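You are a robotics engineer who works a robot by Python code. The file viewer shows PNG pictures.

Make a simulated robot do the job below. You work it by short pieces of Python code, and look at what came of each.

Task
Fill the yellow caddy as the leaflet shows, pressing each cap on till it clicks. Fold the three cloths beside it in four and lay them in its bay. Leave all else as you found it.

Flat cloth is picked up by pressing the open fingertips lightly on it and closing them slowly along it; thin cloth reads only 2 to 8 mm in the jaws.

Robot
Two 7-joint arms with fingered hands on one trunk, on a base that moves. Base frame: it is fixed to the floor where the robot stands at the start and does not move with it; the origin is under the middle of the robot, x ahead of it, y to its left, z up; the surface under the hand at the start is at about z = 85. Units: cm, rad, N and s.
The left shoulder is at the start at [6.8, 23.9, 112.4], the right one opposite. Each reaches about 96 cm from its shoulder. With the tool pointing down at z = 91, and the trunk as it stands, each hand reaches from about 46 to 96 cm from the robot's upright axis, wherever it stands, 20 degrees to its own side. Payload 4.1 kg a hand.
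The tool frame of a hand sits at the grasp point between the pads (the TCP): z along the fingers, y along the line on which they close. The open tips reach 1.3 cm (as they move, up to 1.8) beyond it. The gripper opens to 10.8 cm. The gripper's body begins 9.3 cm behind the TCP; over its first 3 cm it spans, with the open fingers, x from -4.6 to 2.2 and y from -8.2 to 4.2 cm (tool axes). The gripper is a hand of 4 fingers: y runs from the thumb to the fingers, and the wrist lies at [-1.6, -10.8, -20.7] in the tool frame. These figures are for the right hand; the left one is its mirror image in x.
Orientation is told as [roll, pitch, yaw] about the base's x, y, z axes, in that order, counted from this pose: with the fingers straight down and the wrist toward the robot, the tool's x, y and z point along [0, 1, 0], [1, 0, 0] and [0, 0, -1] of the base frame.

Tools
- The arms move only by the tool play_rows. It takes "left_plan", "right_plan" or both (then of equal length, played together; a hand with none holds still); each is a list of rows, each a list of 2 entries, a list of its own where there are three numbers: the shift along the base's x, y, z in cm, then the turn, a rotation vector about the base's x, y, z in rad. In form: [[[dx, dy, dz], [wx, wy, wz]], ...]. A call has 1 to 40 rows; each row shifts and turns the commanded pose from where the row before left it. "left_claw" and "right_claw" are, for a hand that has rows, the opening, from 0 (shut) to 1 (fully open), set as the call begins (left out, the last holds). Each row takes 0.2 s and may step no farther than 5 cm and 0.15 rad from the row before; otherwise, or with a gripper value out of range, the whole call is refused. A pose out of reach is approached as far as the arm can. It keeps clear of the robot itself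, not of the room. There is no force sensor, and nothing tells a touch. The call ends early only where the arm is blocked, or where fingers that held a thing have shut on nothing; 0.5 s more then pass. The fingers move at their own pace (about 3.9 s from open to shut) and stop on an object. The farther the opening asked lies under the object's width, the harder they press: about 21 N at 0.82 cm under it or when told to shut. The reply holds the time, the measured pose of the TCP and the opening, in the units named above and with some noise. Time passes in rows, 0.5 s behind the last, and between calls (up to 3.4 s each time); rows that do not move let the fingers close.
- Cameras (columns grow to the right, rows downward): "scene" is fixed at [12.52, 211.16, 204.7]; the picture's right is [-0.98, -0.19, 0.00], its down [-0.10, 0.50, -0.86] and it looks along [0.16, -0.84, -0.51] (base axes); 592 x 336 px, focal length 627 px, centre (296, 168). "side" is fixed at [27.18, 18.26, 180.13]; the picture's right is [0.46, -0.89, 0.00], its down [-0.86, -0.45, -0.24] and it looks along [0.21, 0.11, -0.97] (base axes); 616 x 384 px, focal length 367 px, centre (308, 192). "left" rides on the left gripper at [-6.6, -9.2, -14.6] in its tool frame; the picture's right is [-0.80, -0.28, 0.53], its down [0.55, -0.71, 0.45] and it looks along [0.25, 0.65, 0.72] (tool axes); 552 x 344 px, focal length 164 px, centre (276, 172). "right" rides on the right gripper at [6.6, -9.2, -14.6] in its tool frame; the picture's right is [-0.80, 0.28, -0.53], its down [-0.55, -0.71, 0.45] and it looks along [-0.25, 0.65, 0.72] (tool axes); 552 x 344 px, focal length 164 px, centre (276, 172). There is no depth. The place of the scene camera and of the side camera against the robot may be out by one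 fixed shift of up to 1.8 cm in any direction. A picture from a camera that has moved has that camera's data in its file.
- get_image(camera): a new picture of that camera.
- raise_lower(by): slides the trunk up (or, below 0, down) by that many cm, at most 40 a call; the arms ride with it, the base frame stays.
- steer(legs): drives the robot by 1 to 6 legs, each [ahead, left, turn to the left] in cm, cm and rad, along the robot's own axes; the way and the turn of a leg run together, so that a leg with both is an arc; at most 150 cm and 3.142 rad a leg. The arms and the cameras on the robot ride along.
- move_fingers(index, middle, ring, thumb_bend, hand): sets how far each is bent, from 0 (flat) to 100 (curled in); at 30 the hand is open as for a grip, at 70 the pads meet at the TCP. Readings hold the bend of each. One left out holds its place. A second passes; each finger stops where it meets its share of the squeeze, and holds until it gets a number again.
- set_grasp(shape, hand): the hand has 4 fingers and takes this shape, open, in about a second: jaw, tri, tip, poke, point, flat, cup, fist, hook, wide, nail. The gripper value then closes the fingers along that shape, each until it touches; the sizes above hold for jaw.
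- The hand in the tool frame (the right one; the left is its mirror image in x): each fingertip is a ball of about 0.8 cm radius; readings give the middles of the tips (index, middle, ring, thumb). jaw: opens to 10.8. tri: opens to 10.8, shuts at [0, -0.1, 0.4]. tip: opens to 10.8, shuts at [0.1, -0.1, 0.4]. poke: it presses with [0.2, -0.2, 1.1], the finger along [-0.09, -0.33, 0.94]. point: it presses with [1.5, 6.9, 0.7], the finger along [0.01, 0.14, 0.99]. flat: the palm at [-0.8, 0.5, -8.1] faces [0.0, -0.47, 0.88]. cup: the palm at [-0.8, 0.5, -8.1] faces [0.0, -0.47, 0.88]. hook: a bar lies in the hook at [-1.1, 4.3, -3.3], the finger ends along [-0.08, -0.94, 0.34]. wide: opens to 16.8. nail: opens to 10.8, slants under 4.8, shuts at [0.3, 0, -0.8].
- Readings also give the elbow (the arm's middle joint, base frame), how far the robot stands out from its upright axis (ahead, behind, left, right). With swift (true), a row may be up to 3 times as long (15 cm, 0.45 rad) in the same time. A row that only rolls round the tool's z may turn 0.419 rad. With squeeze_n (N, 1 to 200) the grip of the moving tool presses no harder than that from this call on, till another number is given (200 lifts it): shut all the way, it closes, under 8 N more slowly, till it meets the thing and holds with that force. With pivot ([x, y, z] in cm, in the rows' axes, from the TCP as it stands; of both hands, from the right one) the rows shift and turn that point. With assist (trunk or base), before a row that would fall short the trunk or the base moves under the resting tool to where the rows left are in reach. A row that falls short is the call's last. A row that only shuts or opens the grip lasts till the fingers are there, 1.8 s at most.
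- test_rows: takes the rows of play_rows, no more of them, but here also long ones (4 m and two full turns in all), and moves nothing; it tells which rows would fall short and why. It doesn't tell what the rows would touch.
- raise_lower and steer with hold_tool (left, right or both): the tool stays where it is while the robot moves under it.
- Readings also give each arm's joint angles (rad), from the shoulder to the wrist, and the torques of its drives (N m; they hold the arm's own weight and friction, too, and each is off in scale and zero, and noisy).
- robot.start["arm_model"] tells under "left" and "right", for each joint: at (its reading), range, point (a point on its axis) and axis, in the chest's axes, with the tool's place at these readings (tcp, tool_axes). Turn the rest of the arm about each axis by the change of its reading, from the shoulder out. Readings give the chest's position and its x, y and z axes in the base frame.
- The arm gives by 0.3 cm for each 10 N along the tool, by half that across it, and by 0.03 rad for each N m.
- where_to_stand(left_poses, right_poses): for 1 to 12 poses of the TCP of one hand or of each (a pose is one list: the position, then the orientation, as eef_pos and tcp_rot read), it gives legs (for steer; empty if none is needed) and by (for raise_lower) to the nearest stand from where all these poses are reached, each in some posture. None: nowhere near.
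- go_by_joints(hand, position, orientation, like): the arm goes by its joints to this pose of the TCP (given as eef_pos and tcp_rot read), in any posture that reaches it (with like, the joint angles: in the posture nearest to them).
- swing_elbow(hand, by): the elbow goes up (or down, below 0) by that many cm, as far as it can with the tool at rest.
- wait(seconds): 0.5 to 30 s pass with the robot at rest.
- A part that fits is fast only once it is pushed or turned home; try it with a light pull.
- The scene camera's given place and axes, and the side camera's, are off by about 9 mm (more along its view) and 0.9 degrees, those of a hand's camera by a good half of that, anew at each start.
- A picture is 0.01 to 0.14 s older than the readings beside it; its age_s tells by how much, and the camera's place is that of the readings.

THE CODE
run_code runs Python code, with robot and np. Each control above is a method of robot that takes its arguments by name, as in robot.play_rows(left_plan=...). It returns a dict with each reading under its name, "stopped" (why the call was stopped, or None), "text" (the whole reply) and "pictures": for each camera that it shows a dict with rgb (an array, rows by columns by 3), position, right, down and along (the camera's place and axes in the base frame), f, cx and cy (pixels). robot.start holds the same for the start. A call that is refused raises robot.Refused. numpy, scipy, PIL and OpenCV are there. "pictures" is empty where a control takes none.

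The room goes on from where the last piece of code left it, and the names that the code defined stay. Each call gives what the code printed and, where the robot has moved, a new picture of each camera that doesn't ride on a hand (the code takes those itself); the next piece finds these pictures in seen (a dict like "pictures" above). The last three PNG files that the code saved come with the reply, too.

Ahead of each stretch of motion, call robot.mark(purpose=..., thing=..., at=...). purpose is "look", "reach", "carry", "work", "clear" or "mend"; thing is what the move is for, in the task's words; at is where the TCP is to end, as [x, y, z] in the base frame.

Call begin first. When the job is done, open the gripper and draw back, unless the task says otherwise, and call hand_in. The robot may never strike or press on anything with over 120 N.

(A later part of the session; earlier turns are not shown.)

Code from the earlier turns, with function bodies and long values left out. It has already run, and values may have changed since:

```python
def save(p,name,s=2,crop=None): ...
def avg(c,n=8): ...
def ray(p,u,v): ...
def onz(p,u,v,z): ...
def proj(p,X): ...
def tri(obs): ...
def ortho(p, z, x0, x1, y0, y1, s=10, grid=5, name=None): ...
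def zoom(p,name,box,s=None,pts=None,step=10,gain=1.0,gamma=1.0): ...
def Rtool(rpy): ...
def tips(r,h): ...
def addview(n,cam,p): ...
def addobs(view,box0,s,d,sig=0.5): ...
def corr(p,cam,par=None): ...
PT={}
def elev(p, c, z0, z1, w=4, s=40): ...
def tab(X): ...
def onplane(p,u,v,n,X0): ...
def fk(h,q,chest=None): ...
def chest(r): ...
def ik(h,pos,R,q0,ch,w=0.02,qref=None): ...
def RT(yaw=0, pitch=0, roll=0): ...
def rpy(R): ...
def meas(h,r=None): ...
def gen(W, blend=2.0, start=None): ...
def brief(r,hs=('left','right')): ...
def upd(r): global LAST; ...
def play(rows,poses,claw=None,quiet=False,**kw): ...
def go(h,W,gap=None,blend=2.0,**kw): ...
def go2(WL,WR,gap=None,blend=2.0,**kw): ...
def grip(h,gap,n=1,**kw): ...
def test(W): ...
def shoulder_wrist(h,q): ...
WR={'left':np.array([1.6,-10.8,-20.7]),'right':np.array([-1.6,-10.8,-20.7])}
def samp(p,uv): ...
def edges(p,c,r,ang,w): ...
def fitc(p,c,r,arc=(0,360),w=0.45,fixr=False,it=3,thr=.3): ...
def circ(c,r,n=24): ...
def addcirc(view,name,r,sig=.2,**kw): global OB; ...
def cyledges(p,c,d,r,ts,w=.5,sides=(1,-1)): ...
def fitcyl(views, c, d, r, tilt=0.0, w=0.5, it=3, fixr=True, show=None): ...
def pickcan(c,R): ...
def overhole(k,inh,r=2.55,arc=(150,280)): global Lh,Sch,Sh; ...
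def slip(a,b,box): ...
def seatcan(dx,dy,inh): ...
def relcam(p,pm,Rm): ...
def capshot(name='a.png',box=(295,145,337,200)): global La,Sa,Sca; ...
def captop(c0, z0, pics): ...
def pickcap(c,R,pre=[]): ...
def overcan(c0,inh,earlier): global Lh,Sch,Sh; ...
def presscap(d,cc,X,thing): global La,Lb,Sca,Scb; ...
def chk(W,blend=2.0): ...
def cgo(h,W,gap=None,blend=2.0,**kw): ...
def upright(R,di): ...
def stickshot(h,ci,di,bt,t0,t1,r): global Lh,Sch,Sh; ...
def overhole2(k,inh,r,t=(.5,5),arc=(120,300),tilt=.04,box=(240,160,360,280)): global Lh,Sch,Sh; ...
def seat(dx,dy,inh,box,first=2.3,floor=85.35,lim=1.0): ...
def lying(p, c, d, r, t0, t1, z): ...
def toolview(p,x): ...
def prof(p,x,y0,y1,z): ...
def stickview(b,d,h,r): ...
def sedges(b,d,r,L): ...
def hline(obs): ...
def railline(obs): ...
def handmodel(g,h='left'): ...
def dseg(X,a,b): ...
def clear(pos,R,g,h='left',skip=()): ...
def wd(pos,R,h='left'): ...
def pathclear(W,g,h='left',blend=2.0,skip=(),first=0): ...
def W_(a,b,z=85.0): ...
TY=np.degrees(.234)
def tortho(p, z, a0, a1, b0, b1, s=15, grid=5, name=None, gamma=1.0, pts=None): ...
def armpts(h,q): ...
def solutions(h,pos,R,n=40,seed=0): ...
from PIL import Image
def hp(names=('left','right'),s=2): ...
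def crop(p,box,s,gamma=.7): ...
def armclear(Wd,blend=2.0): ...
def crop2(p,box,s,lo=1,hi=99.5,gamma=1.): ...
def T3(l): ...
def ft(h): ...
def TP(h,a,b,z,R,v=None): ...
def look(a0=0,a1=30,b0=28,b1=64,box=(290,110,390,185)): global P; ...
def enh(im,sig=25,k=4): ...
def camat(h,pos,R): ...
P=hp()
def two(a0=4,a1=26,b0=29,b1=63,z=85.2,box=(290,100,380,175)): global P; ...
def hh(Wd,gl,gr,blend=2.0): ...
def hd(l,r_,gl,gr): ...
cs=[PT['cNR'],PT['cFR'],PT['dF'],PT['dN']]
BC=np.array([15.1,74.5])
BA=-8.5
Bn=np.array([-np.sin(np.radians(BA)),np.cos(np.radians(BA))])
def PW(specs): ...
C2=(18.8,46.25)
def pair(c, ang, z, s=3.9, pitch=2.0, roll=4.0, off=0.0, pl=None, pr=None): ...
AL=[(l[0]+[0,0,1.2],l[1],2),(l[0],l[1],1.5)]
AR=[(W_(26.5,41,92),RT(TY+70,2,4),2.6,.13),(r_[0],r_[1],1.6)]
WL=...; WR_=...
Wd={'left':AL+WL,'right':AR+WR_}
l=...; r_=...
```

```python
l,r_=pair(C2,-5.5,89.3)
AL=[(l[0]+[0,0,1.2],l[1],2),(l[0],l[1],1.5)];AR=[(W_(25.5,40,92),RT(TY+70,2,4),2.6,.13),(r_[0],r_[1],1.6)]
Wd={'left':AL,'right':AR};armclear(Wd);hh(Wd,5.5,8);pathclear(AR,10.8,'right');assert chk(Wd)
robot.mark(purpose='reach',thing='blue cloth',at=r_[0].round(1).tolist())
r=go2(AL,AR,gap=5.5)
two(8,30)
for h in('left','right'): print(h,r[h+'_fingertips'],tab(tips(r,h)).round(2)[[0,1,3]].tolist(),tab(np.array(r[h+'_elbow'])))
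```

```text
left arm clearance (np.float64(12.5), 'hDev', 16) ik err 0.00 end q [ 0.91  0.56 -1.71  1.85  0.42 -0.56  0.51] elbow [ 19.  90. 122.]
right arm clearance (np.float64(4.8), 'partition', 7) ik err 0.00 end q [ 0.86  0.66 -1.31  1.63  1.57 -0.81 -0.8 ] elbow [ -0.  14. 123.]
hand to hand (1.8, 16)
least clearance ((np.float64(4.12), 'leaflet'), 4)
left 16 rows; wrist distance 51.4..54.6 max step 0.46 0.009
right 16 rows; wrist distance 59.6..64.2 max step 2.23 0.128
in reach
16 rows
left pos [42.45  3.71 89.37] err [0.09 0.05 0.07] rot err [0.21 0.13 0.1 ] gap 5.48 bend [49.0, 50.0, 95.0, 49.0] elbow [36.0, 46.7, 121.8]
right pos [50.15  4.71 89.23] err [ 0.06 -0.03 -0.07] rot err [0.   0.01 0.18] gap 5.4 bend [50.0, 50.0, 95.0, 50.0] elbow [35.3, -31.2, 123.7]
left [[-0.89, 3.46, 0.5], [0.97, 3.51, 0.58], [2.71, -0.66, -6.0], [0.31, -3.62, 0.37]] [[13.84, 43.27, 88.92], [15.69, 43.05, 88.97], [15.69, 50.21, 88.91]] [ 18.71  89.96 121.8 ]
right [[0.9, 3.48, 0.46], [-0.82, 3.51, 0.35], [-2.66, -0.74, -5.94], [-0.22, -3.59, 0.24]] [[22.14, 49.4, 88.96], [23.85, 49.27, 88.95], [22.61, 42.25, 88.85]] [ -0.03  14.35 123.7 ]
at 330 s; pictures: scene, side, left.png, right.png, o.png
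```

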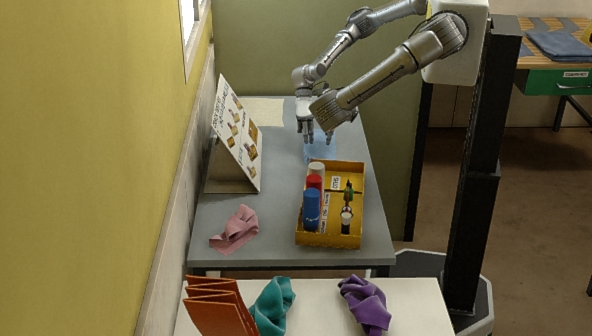

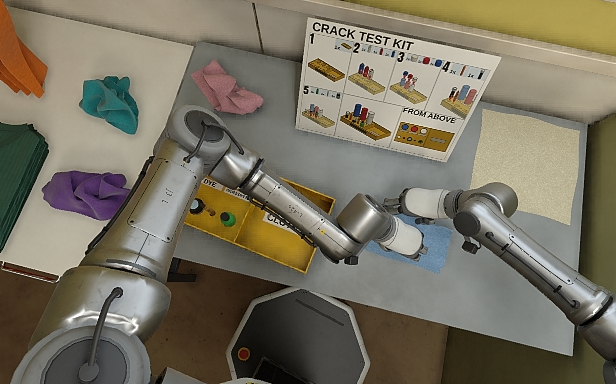

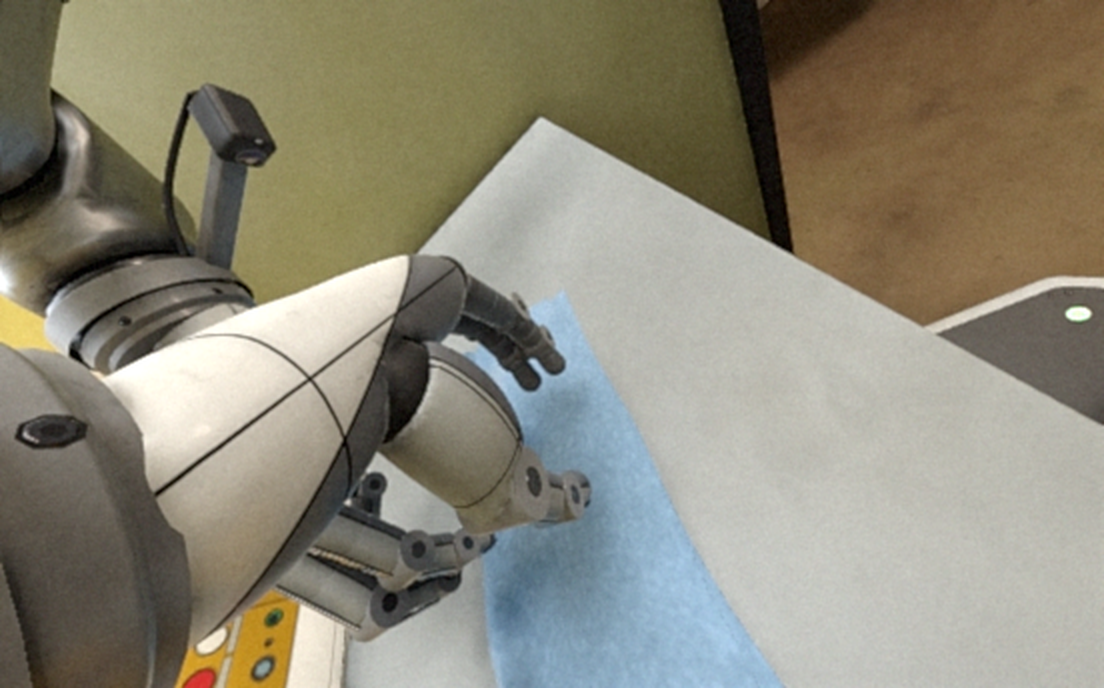

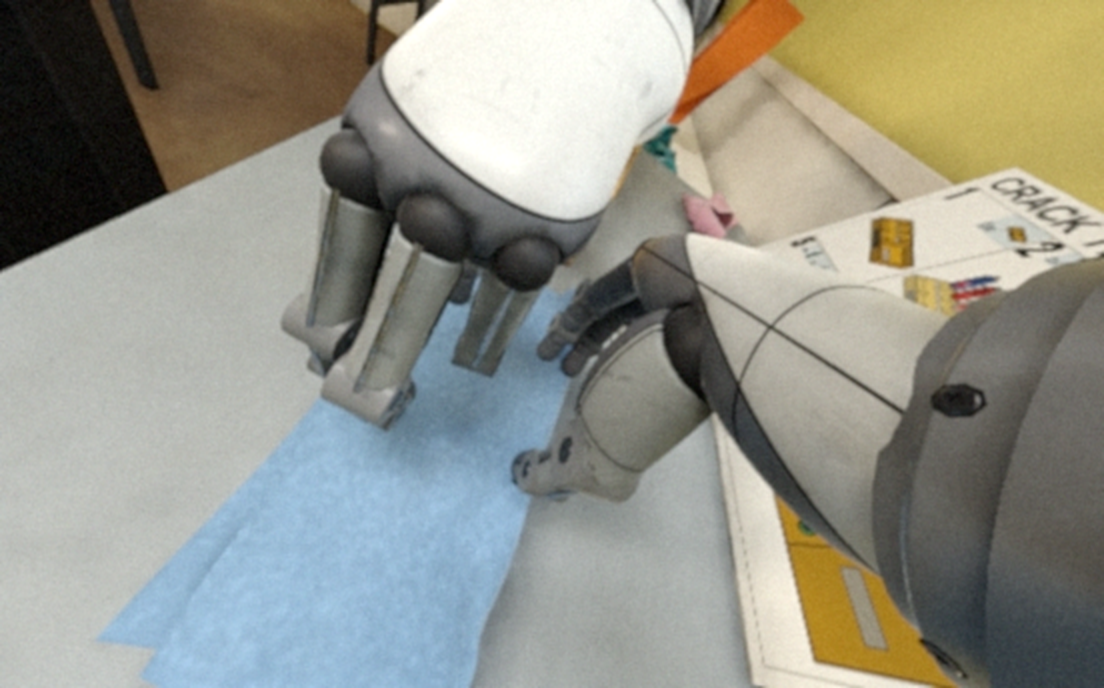

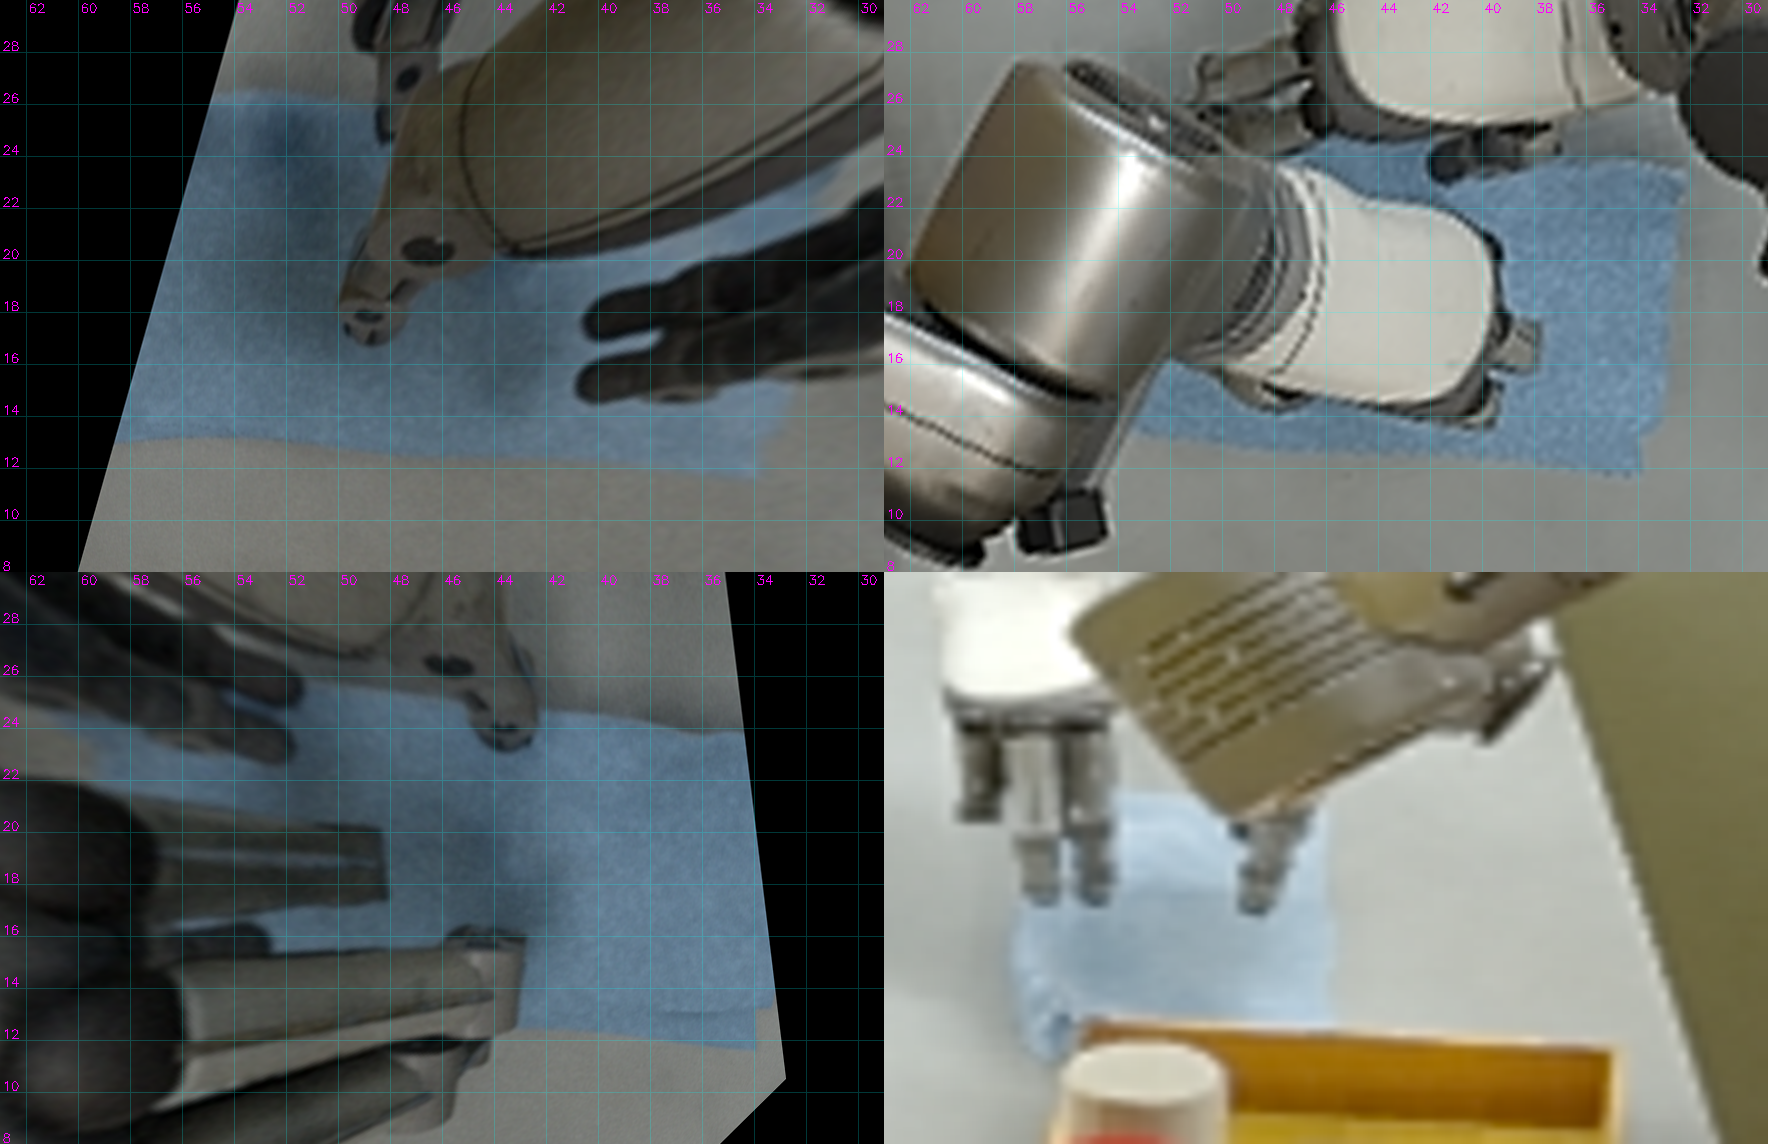

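```python
l,_=pair(C2,-5.5,86.15);_,r_=pair(C2,-5.5,86.2)
r=go2([(l[0],l[1],.8)],[(r_[0],r_[1],.8)],blend=1.5)
for h in('left','right'): print(h,tab(tips(r,h)).round(2)[[0,1,3]].tolist())
r=grip(['left','right'],0,1,squeeze_n=7)
for h in('left','right'): print(h,r[h+'_fingertips'],tab(tips(r,h)).round(2)[[0,1,3]].tolist())
two(8,30)
```

```text
6 rows
left pos [42.4   3.67 86.4 ] err [0.04 0.01 0.25] rot err [0.11 0.   0.1 ] gap 5.48 bend [50.0, 50.0, 95.0, 49.0] elbow [35.1, 46.0, 120.0]
right pos [50.2   4.69 86.43] err [ 0.11 -0.05  0.23] rot err [-0.38 -0.16  0.07] gap 5.44 bend [50.0, 50.0, 95.0, 49.0] elbow [35.2, -30.0, 122.5]
left [[13.77, 43.22, 86.07], [15.63, 43.02, 86.01], [15.63, 50.18, 85.93]]
right [[22.19, 49.37, 86.13], [23.91, 49.23, 86.12], [22.76, 42.28, 85.99]]
1 rows
left pos [42.46  3.64 86.51] err [ 0.1  -0.02  0.36] rot err [ 0.24 -0.09 -0.01] gap 0.0 bend [70.0, 71.0, 98.0, 68.0] elbow [35.1, 46.0, 120.1]
right pos [50.18  4.71 86.41] err [ 0.09 -0.03  0.21] rot err [ 0.02 -0.1   0.06] gap 0.07 bend [71.0, 71.0, 98.0, 65.0] elbow [35.1, -30.0, 122.4]
left [[-0.89, 0.07, 0.35], [0.97, 0.1, 0.51], [2.66, -0.74, -6.48], [-0.07, -1.49, 0.48]] [[14.14, 46.58, 86.1], [16.0, 46.37, 86.07], [15.12, 48.05, 85.98]]
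right [[0.96, 0.28, 0.44], [-1.03, 0.31, 0.43], [-2.75, -0.72, -6.57], [-0.01, -1.39, 0.33]] [[21.81, 46.22, 86.05], [23.79, 46.06, 85.92], [22.62, 44.46, 86.03]]
at 335 s; pictures: scene, side, left.png, right.png, o.png
```

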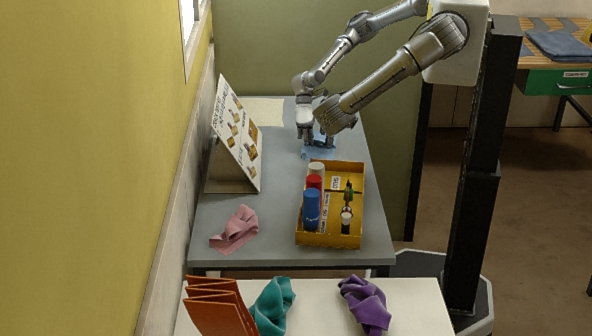

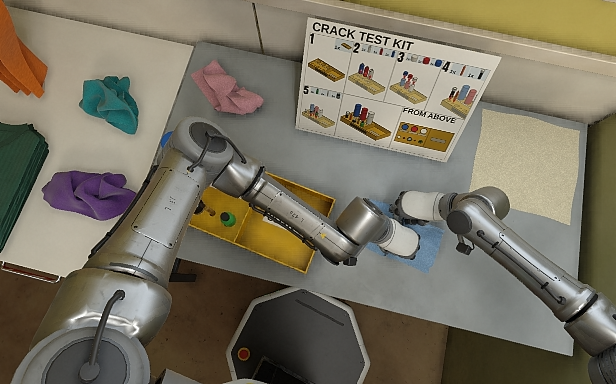

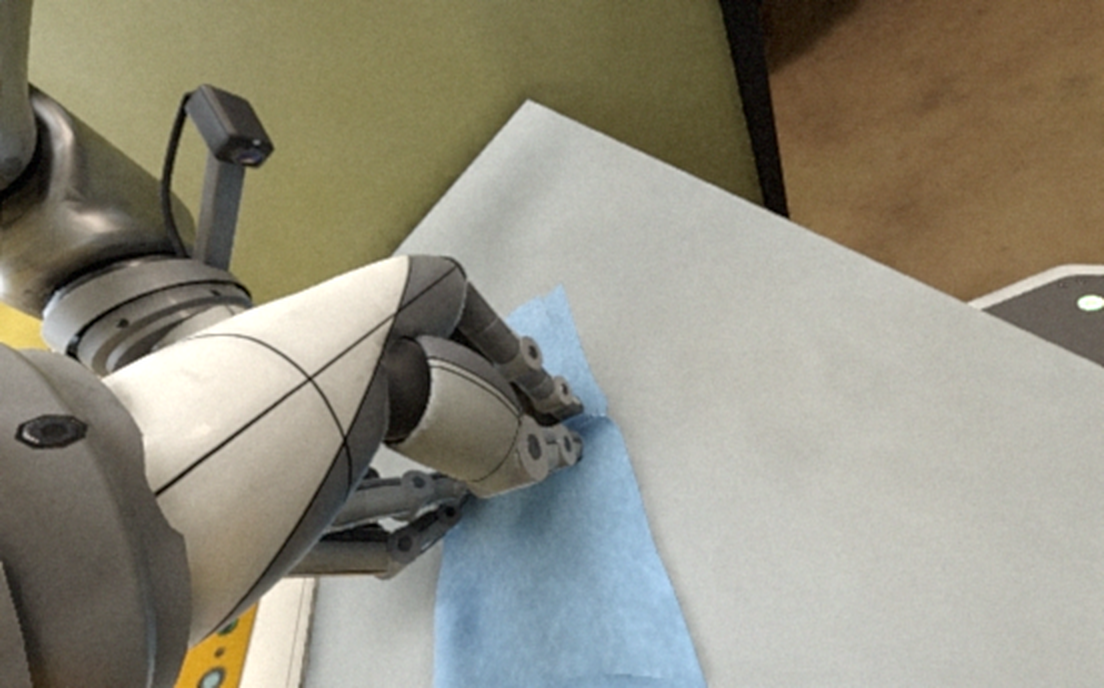

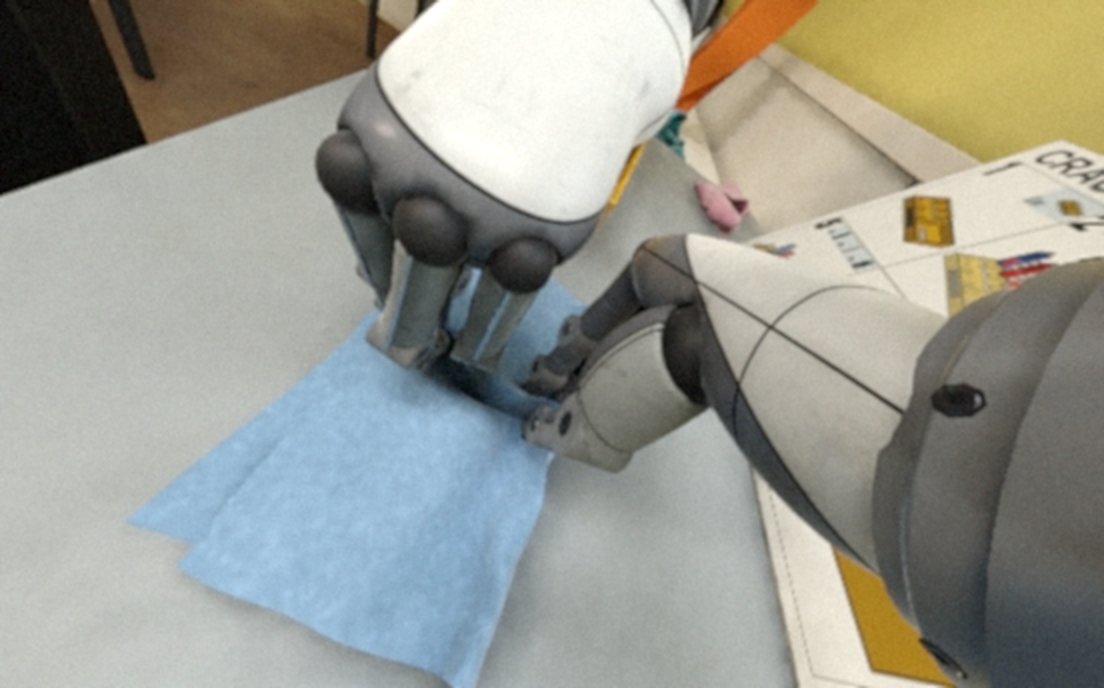

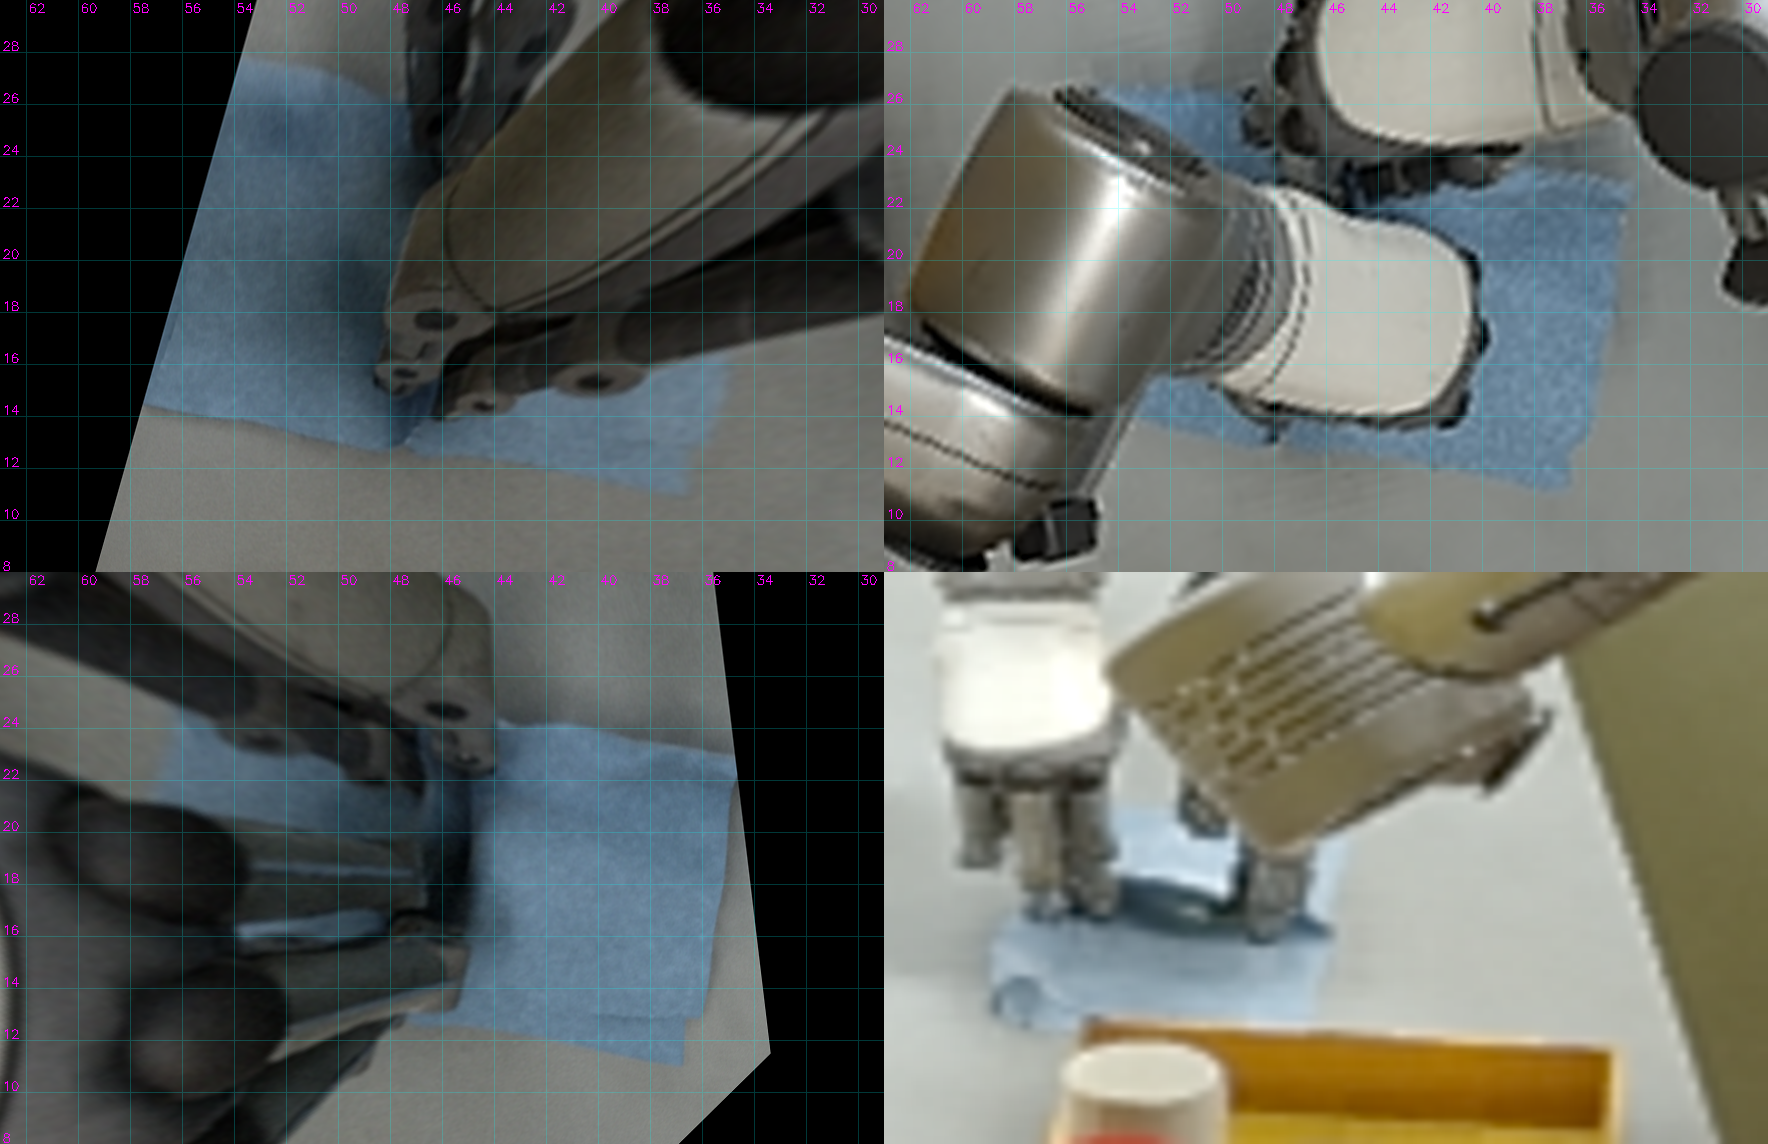

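```python
robot.mark(purpose='work',thing='blue cloth',at=W_(18.8,46.25,103).round(1).tolist())
WL,WR_=PW([(C2,-7,88,.8,dict(off=.3)),(C2,-8,92.5,1.3,dict(off=.6))])
r=go2(WL,WR_,blend=1.5,squeeze_n=10)
two(8,30)
```

```text
8 rows
left pos [42.51  3.24 92.54] err [0.11 0.01 0.04] rot err [-0.12 -0.02 -0.2 ] gap 0.0 bend [70.0, 71.0, 100.0, 68.0] elbow [38.0, 46.7, 124.8]
right pos [50.16  5.1  92.44] err [ 0.11 -0.06 -0.06] rot err [-0.01  0.13  0.28] gap 0.0 bend [71.0, 71.0, 100.0, 66.0] elbow [35.7, -32.4, 125.4]
at 337 s; pictures: scene, side, left.png, right.png, o.png
```

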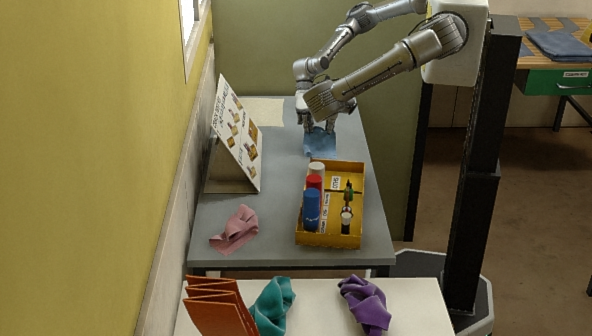

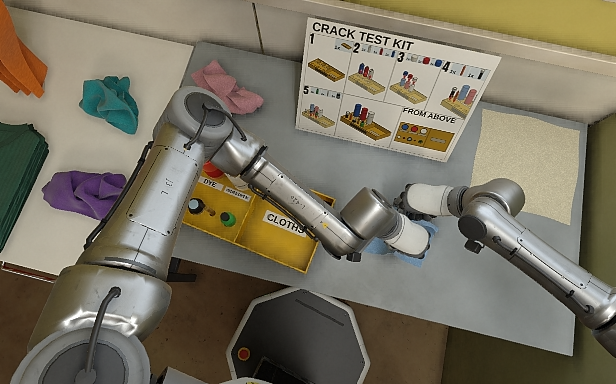

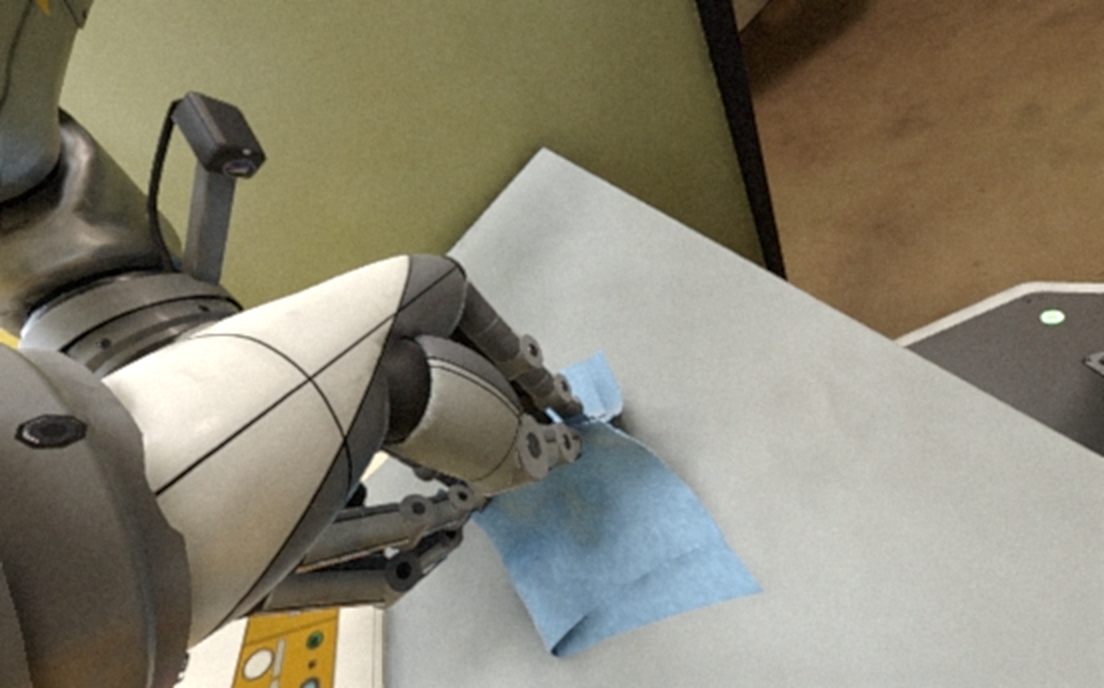

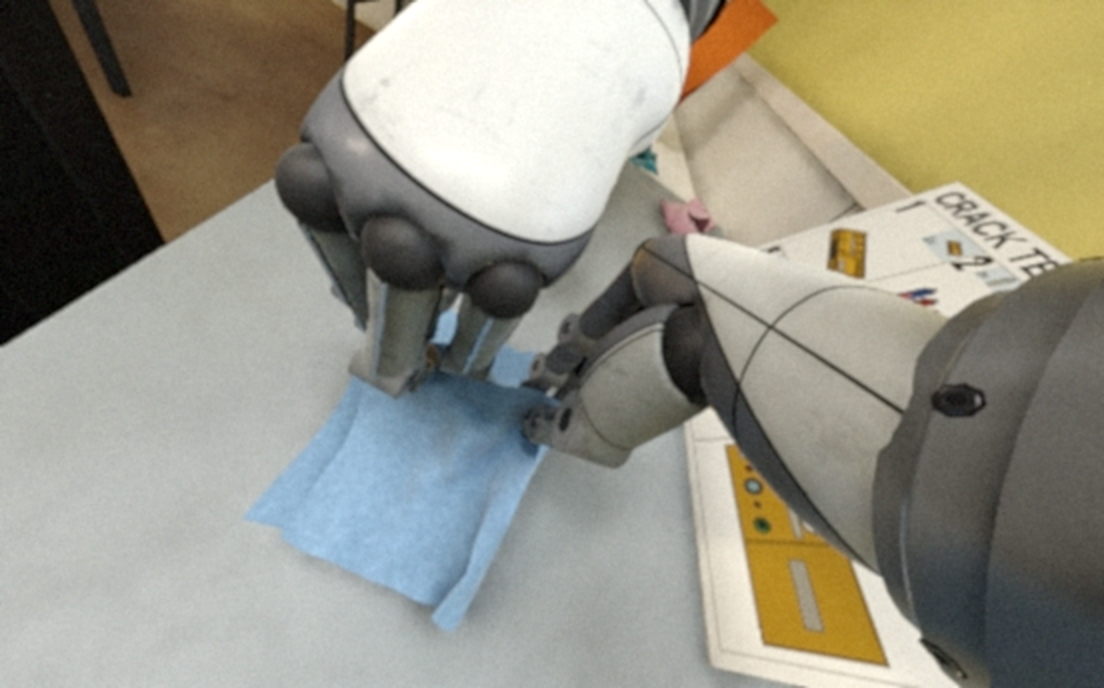

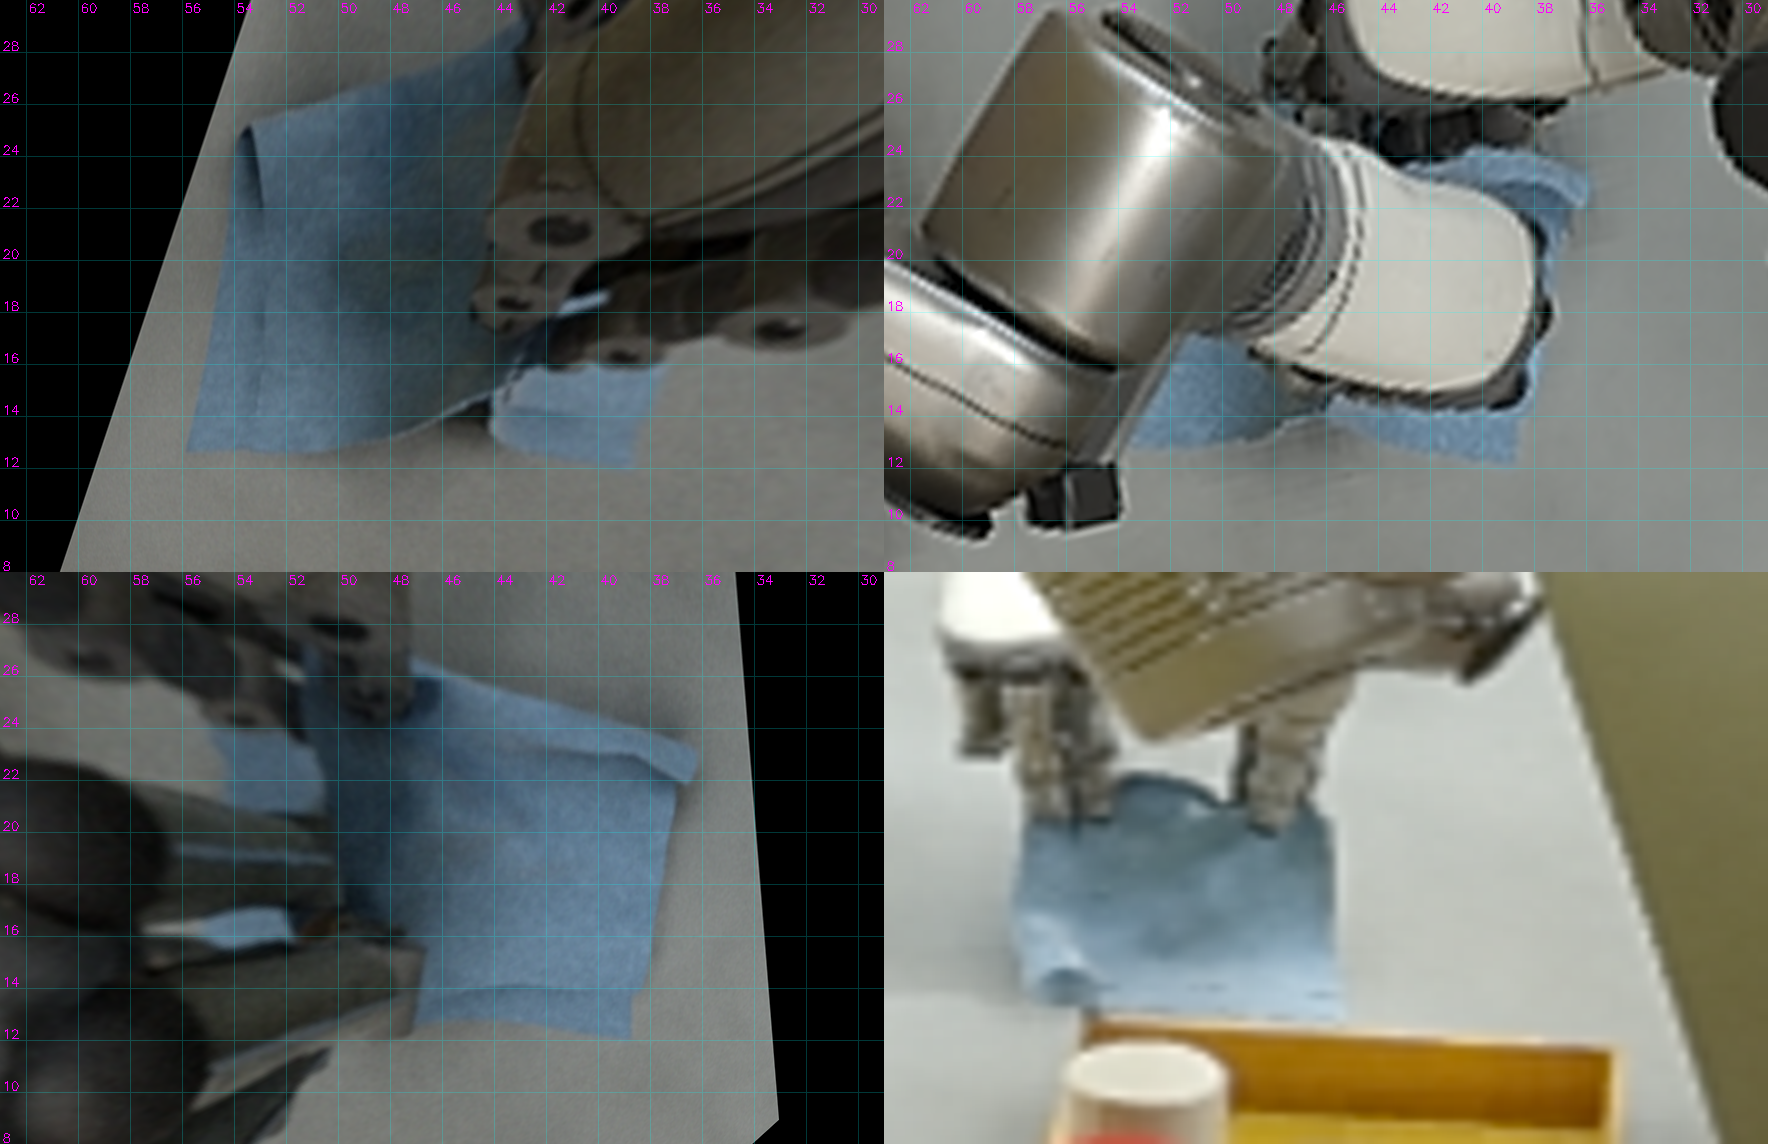

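```python
o=dict(off=.6)
S1=[(C2,-8,102.8,2,o),(BC+6.3*Bn,BA,102.8,2.2,dict(off=.6,pr=16,pl=-8))]
S2=[(BC+6.3*Bn,BA,97.6,1.2,dict(off=.6,pr=16,pl=-8)),(BC-3.8*Bn,BA,87.8,1.1,dict(off=.6,pr=0,pl=8))]
WL,WR_=PW(S1+S2);Wd={'left':WL,'right':WR_}
armclear(Wd);pathclear(WL,.5,'left');pathclear(WR_,.5,'right');hh(Wd,.5,.5);assert chk(Wd)
WL,WR_=PW(S1)
robot.mark(purpose='carry',thing='blue cloth',at=W_(*(BC-3.8*Bn),87.8).round(1).tolist())
r=go2(WL,WR_,blend=3)
two(2,28,58,90,85.4,box=(280,105,380,200))
print(tab(np.array(r['left_elbow'])),r['left_joint angles'],tab(np.array(r['right_elbow'])))
```

```text
left arm clearance (np.float64(3.8), 'hDev', 41) ik err 0.00 end q [ 0.61  1.12 -1.75  2.05  0.07 -0.13  0.43] elbow [  9. 111. 127.]
right arm clearance (np.float64(5.5), 'partition', 6) ik err 0.00 end q [ 0.9   0.2  -1.52  1.56  1.02 -0.73 -0.1 ] elbow [  5.  30. 118.]
least clearance ((np.float64(1.52), 'rim'), 41)
least clearance ((np.float64(1.19), 'hDev'), 26)
hand to hand (1.8, 19)
left 41 rows; wrist distance 33.6..50.5 max step 2.14 0.021
right 41 rows; wrist distance 53.1..60.9 max step 2.14 0.021
in reach
24 rows
left pos [ 31.73  36.19 102.85] err [0.03 0.02 0.05] rot err [-0.23  0.2   0.04] gap 0.0 bend [70.0, 71.0, 100.0, 68.0] elbow [21.5, 68.4, 146.8]
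right pos [ 39.52  38.03 102.69] err [ 0.15  0.   -0.11] rot err [-0.12 -0.11 -0.23] gap 0.0 bend [70.0, 71.0, 100.0, 68.0] elbow [37.9, -11.8, 120.3]
[  9.64 114.43 146.8 ] [1.265, 1.503, -2.218, 2.522, 0.49, -0.387, 0.199] [  6.99  32.62 120.3 ]
at 344 s; pictures: scene, side, left.png, right.png, o.png
```

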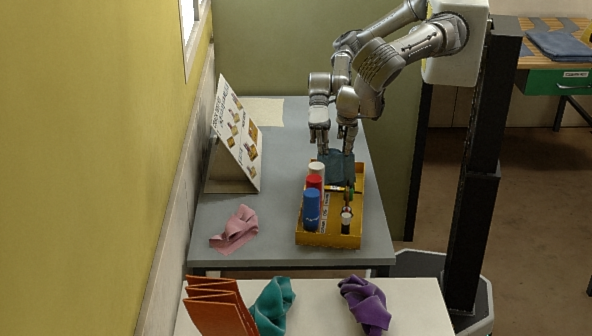

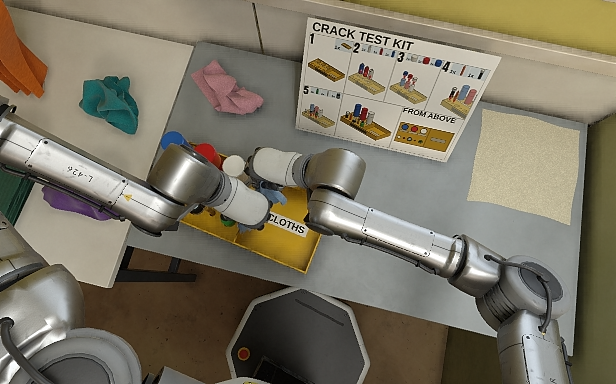

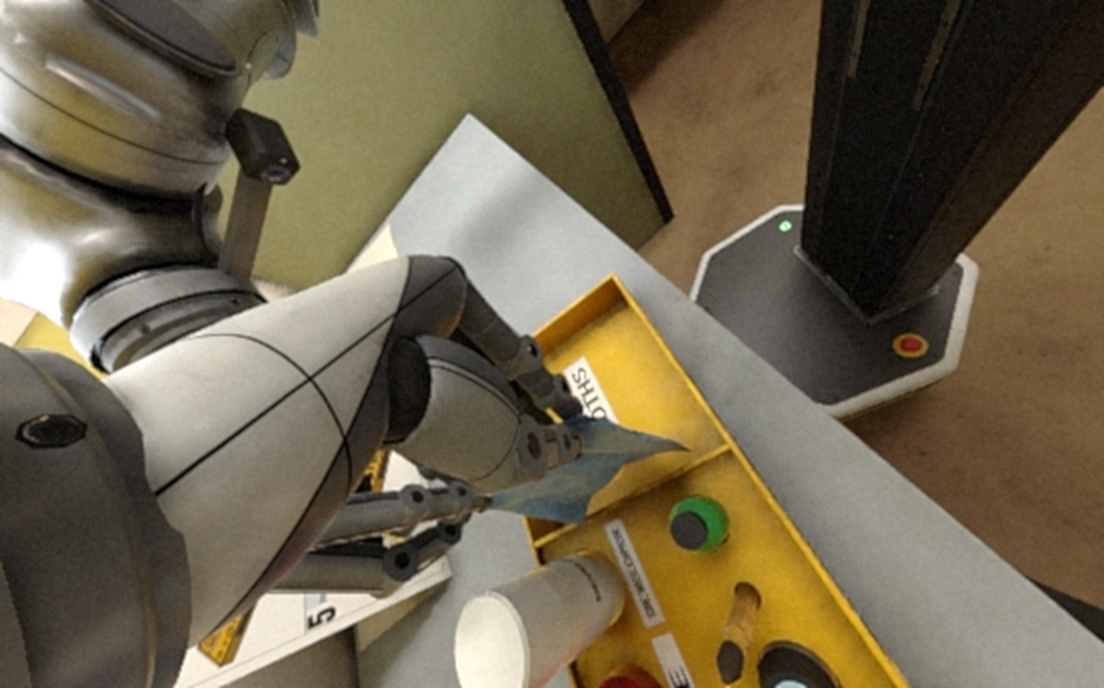

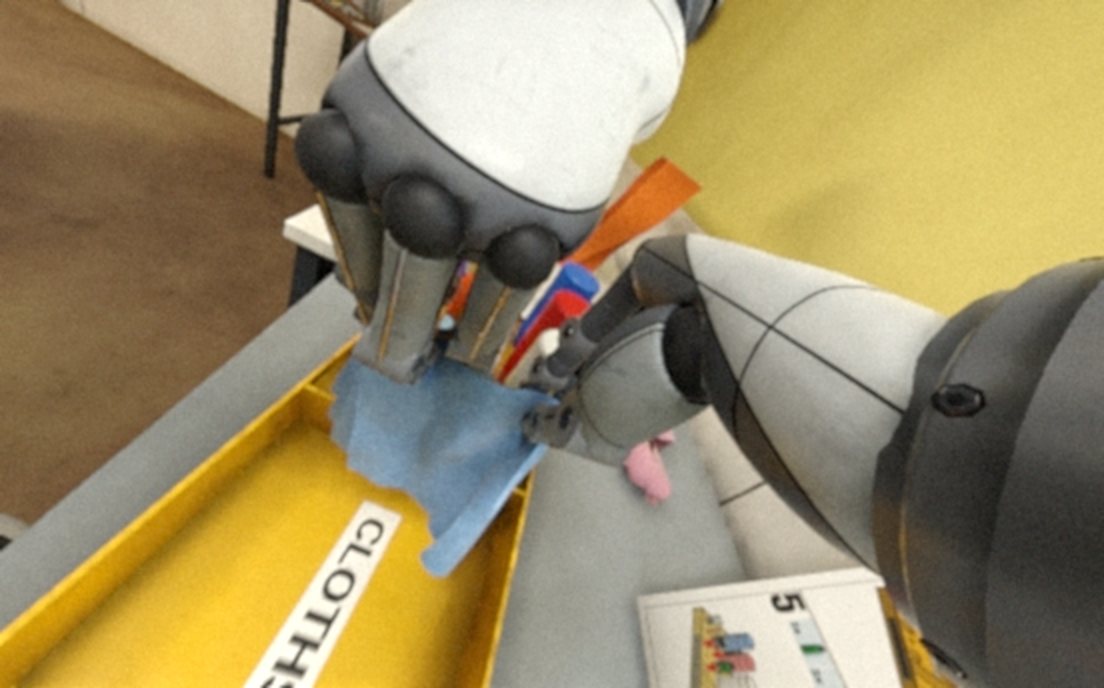

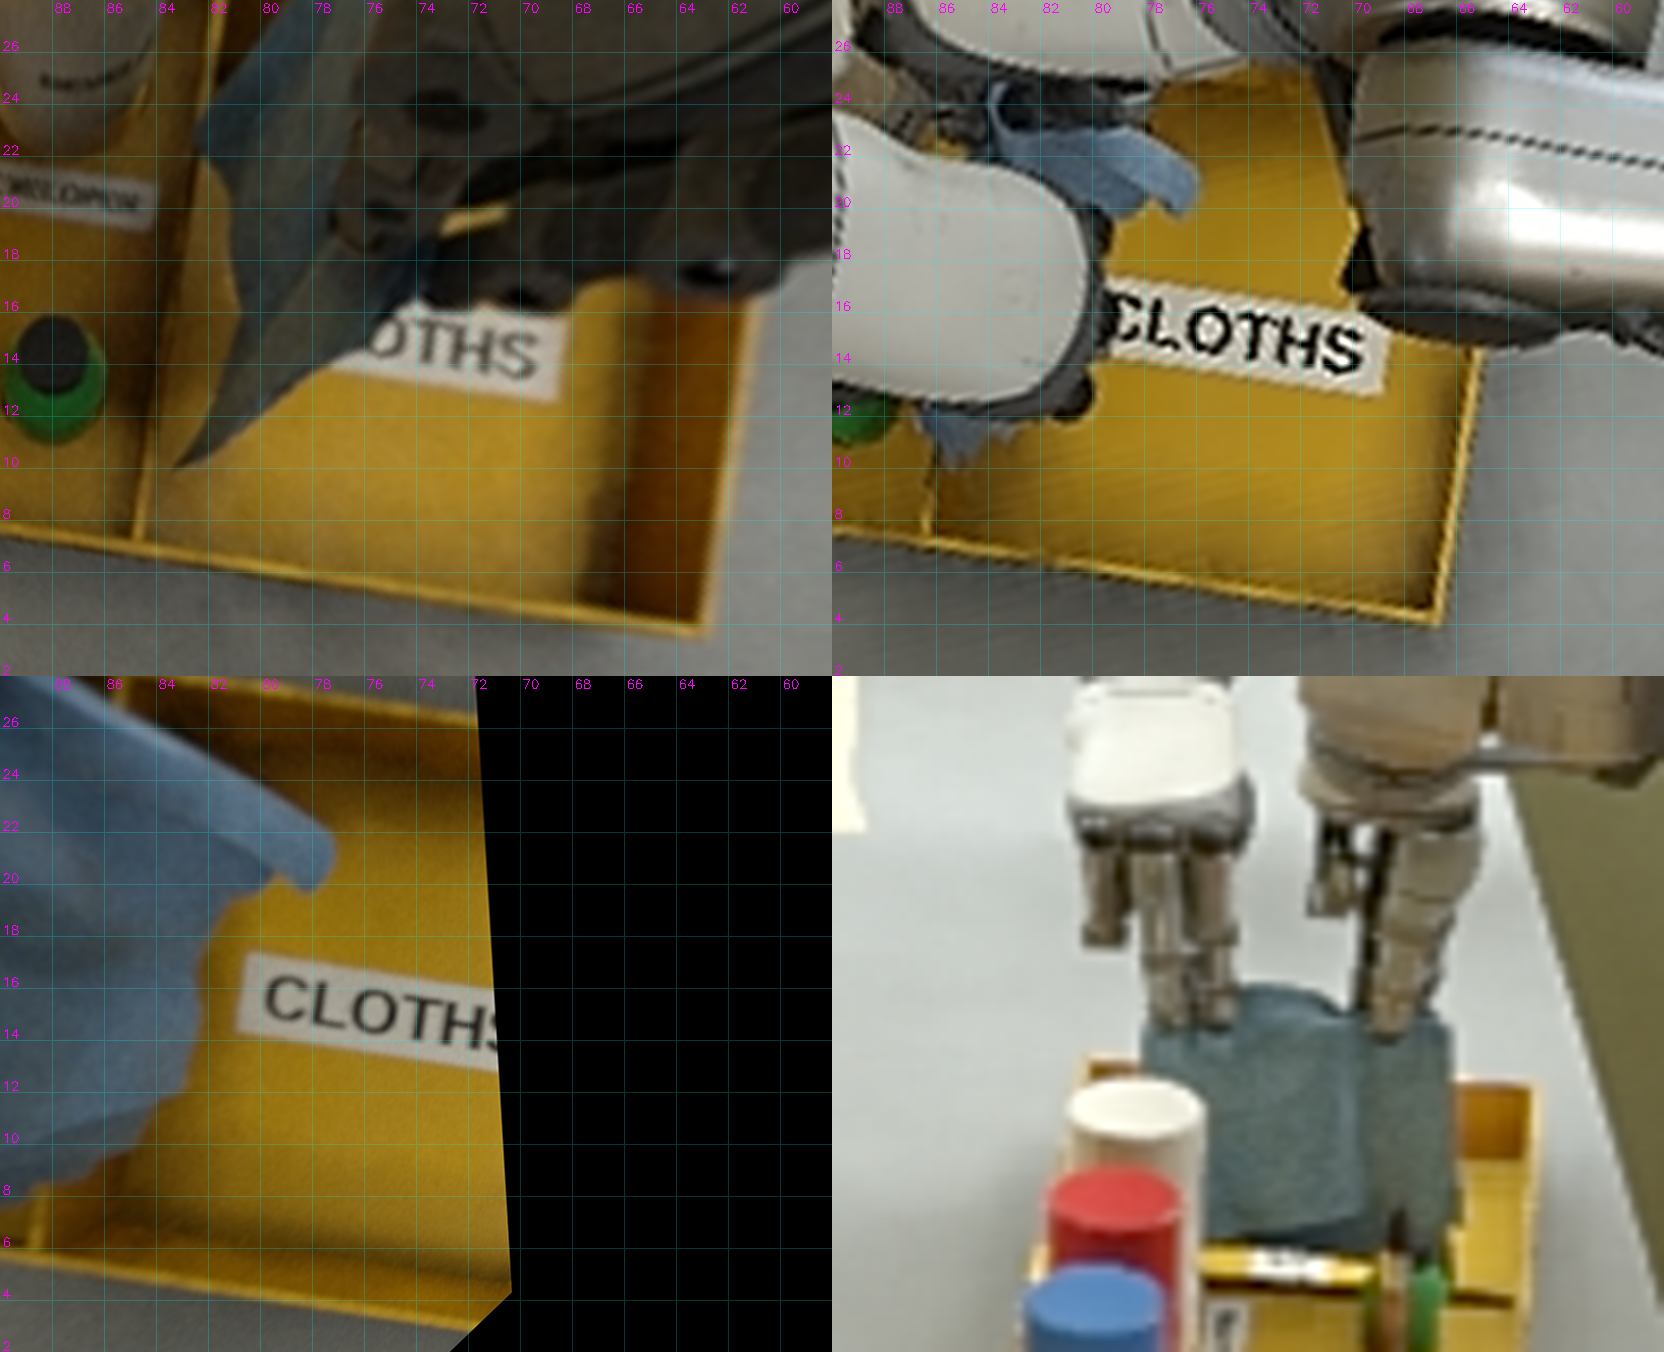

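```python
def sidepx(a,b,z=85.4): return proj(P['side'],W_(a,b,z))
def inbay(t): 
    d=np.array([np.cos(np.radians(BA)),np.sin(np.radians(BA))]);v=np.array(t[:2])-BC;return [round(float(v@d),1),round(float(v@Bn),1),round(float(t[2]),1)]
x=T3([(P['left'],344,224.5),(P['right'],166,201.5)]);print('near left',x,inbay(x[0]))
x=T3([(P['right'],218,286),(P['side'],*sidepx(20.5,76.1))]);print('far right',x,inbay(x[0]))
sc=lambda u,v:(280+(u-832)/832*100,105+(v-676)/676*95)
x=T3([(P['left'],344,224.5),(P['scene'],*sc(1462,1222))]);print('near left (scene)',x,inbay(x[0]))
```

```text
near left (array([ 9.33, 83.97, 91.29]), array([[-0.2,  0.4],
       [-0.6, -0. ]])) [-7.1, 8.5, 91.3]
far right (array([19.2 , 75.33, 92.22]), array([[-0.3, -0.2],
       [ 0.1, -0.1]])) [3.9, 1.4, 92.2]
near left (scene) (array([ 9.27, 84.13, 92.88]), array([[-1.6,  0.6],
       [ 0.7,  0.2]])) [-7.2, 8.7, 92.9]
at 344 s; pictures: none, as the robot has not moved
```

```python
P={n:corr(avg(n,8),n) for n in('left','right','side','scene')}
a=crop2(P['left'],(225,185,365,285),6,2,90);b=crop2(P['right'],(150,165,290,300),6,2,90)
Image.fromarray(np.vstack([a,b])).save('z.png')
Image.fromarray(np.hstack([crop2(P['side'],(220,165,310,235),9,2,92),crop2(P['scene'],(295,130,375,200),9,2,92)])).save('s.png')
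for u,v in[(292.5,260.5),(295,246)]:
    print([ (z,inbay(tab(onz(P['left'],u,v,z)))) for z in(91,92,93)])
for u,v in[(175,234),(168,219),(204,246),(211,278)]:
    print([ (z,inbay(tab(onz(P['right'],u,v,z)))) for z in(91,92,93)])
```

```text
[(91, [3.1, 9.6, 91.0]), (92, [2.5, 9.6, 92.0]), (93, [2.0, 9.7, 93.0])]
[(91, [1.6, 7.8, 91.0]), (92, [1.2, 8.0, 92.0]), (93, [0.7, 8.1, 93.0])]
[(91, [-3.5, 5.2, 91.0]), (92, [-3.4, 4.8, 92.0]), (93, [-3.3, 4.3, 93.0])]
[(91, [-5.4, 6.6, 91.0]), (92, [-5.2, 6.1, 92.0]), (93, [-5.0, 5.5, 93.0])]
[(91, [0.5, 5.4, 91.0]), (92, [0.4, 4.9, 92.0]), (93, [0.4, 4.4, 93.0])]
[(91, [3.1, 2.3, 91.0]), (92, [2.9, 2.0, 92.0]), (93, [2.7, 1.6, 93.0])]
at 344 s; pictures: z.png, s.png
```

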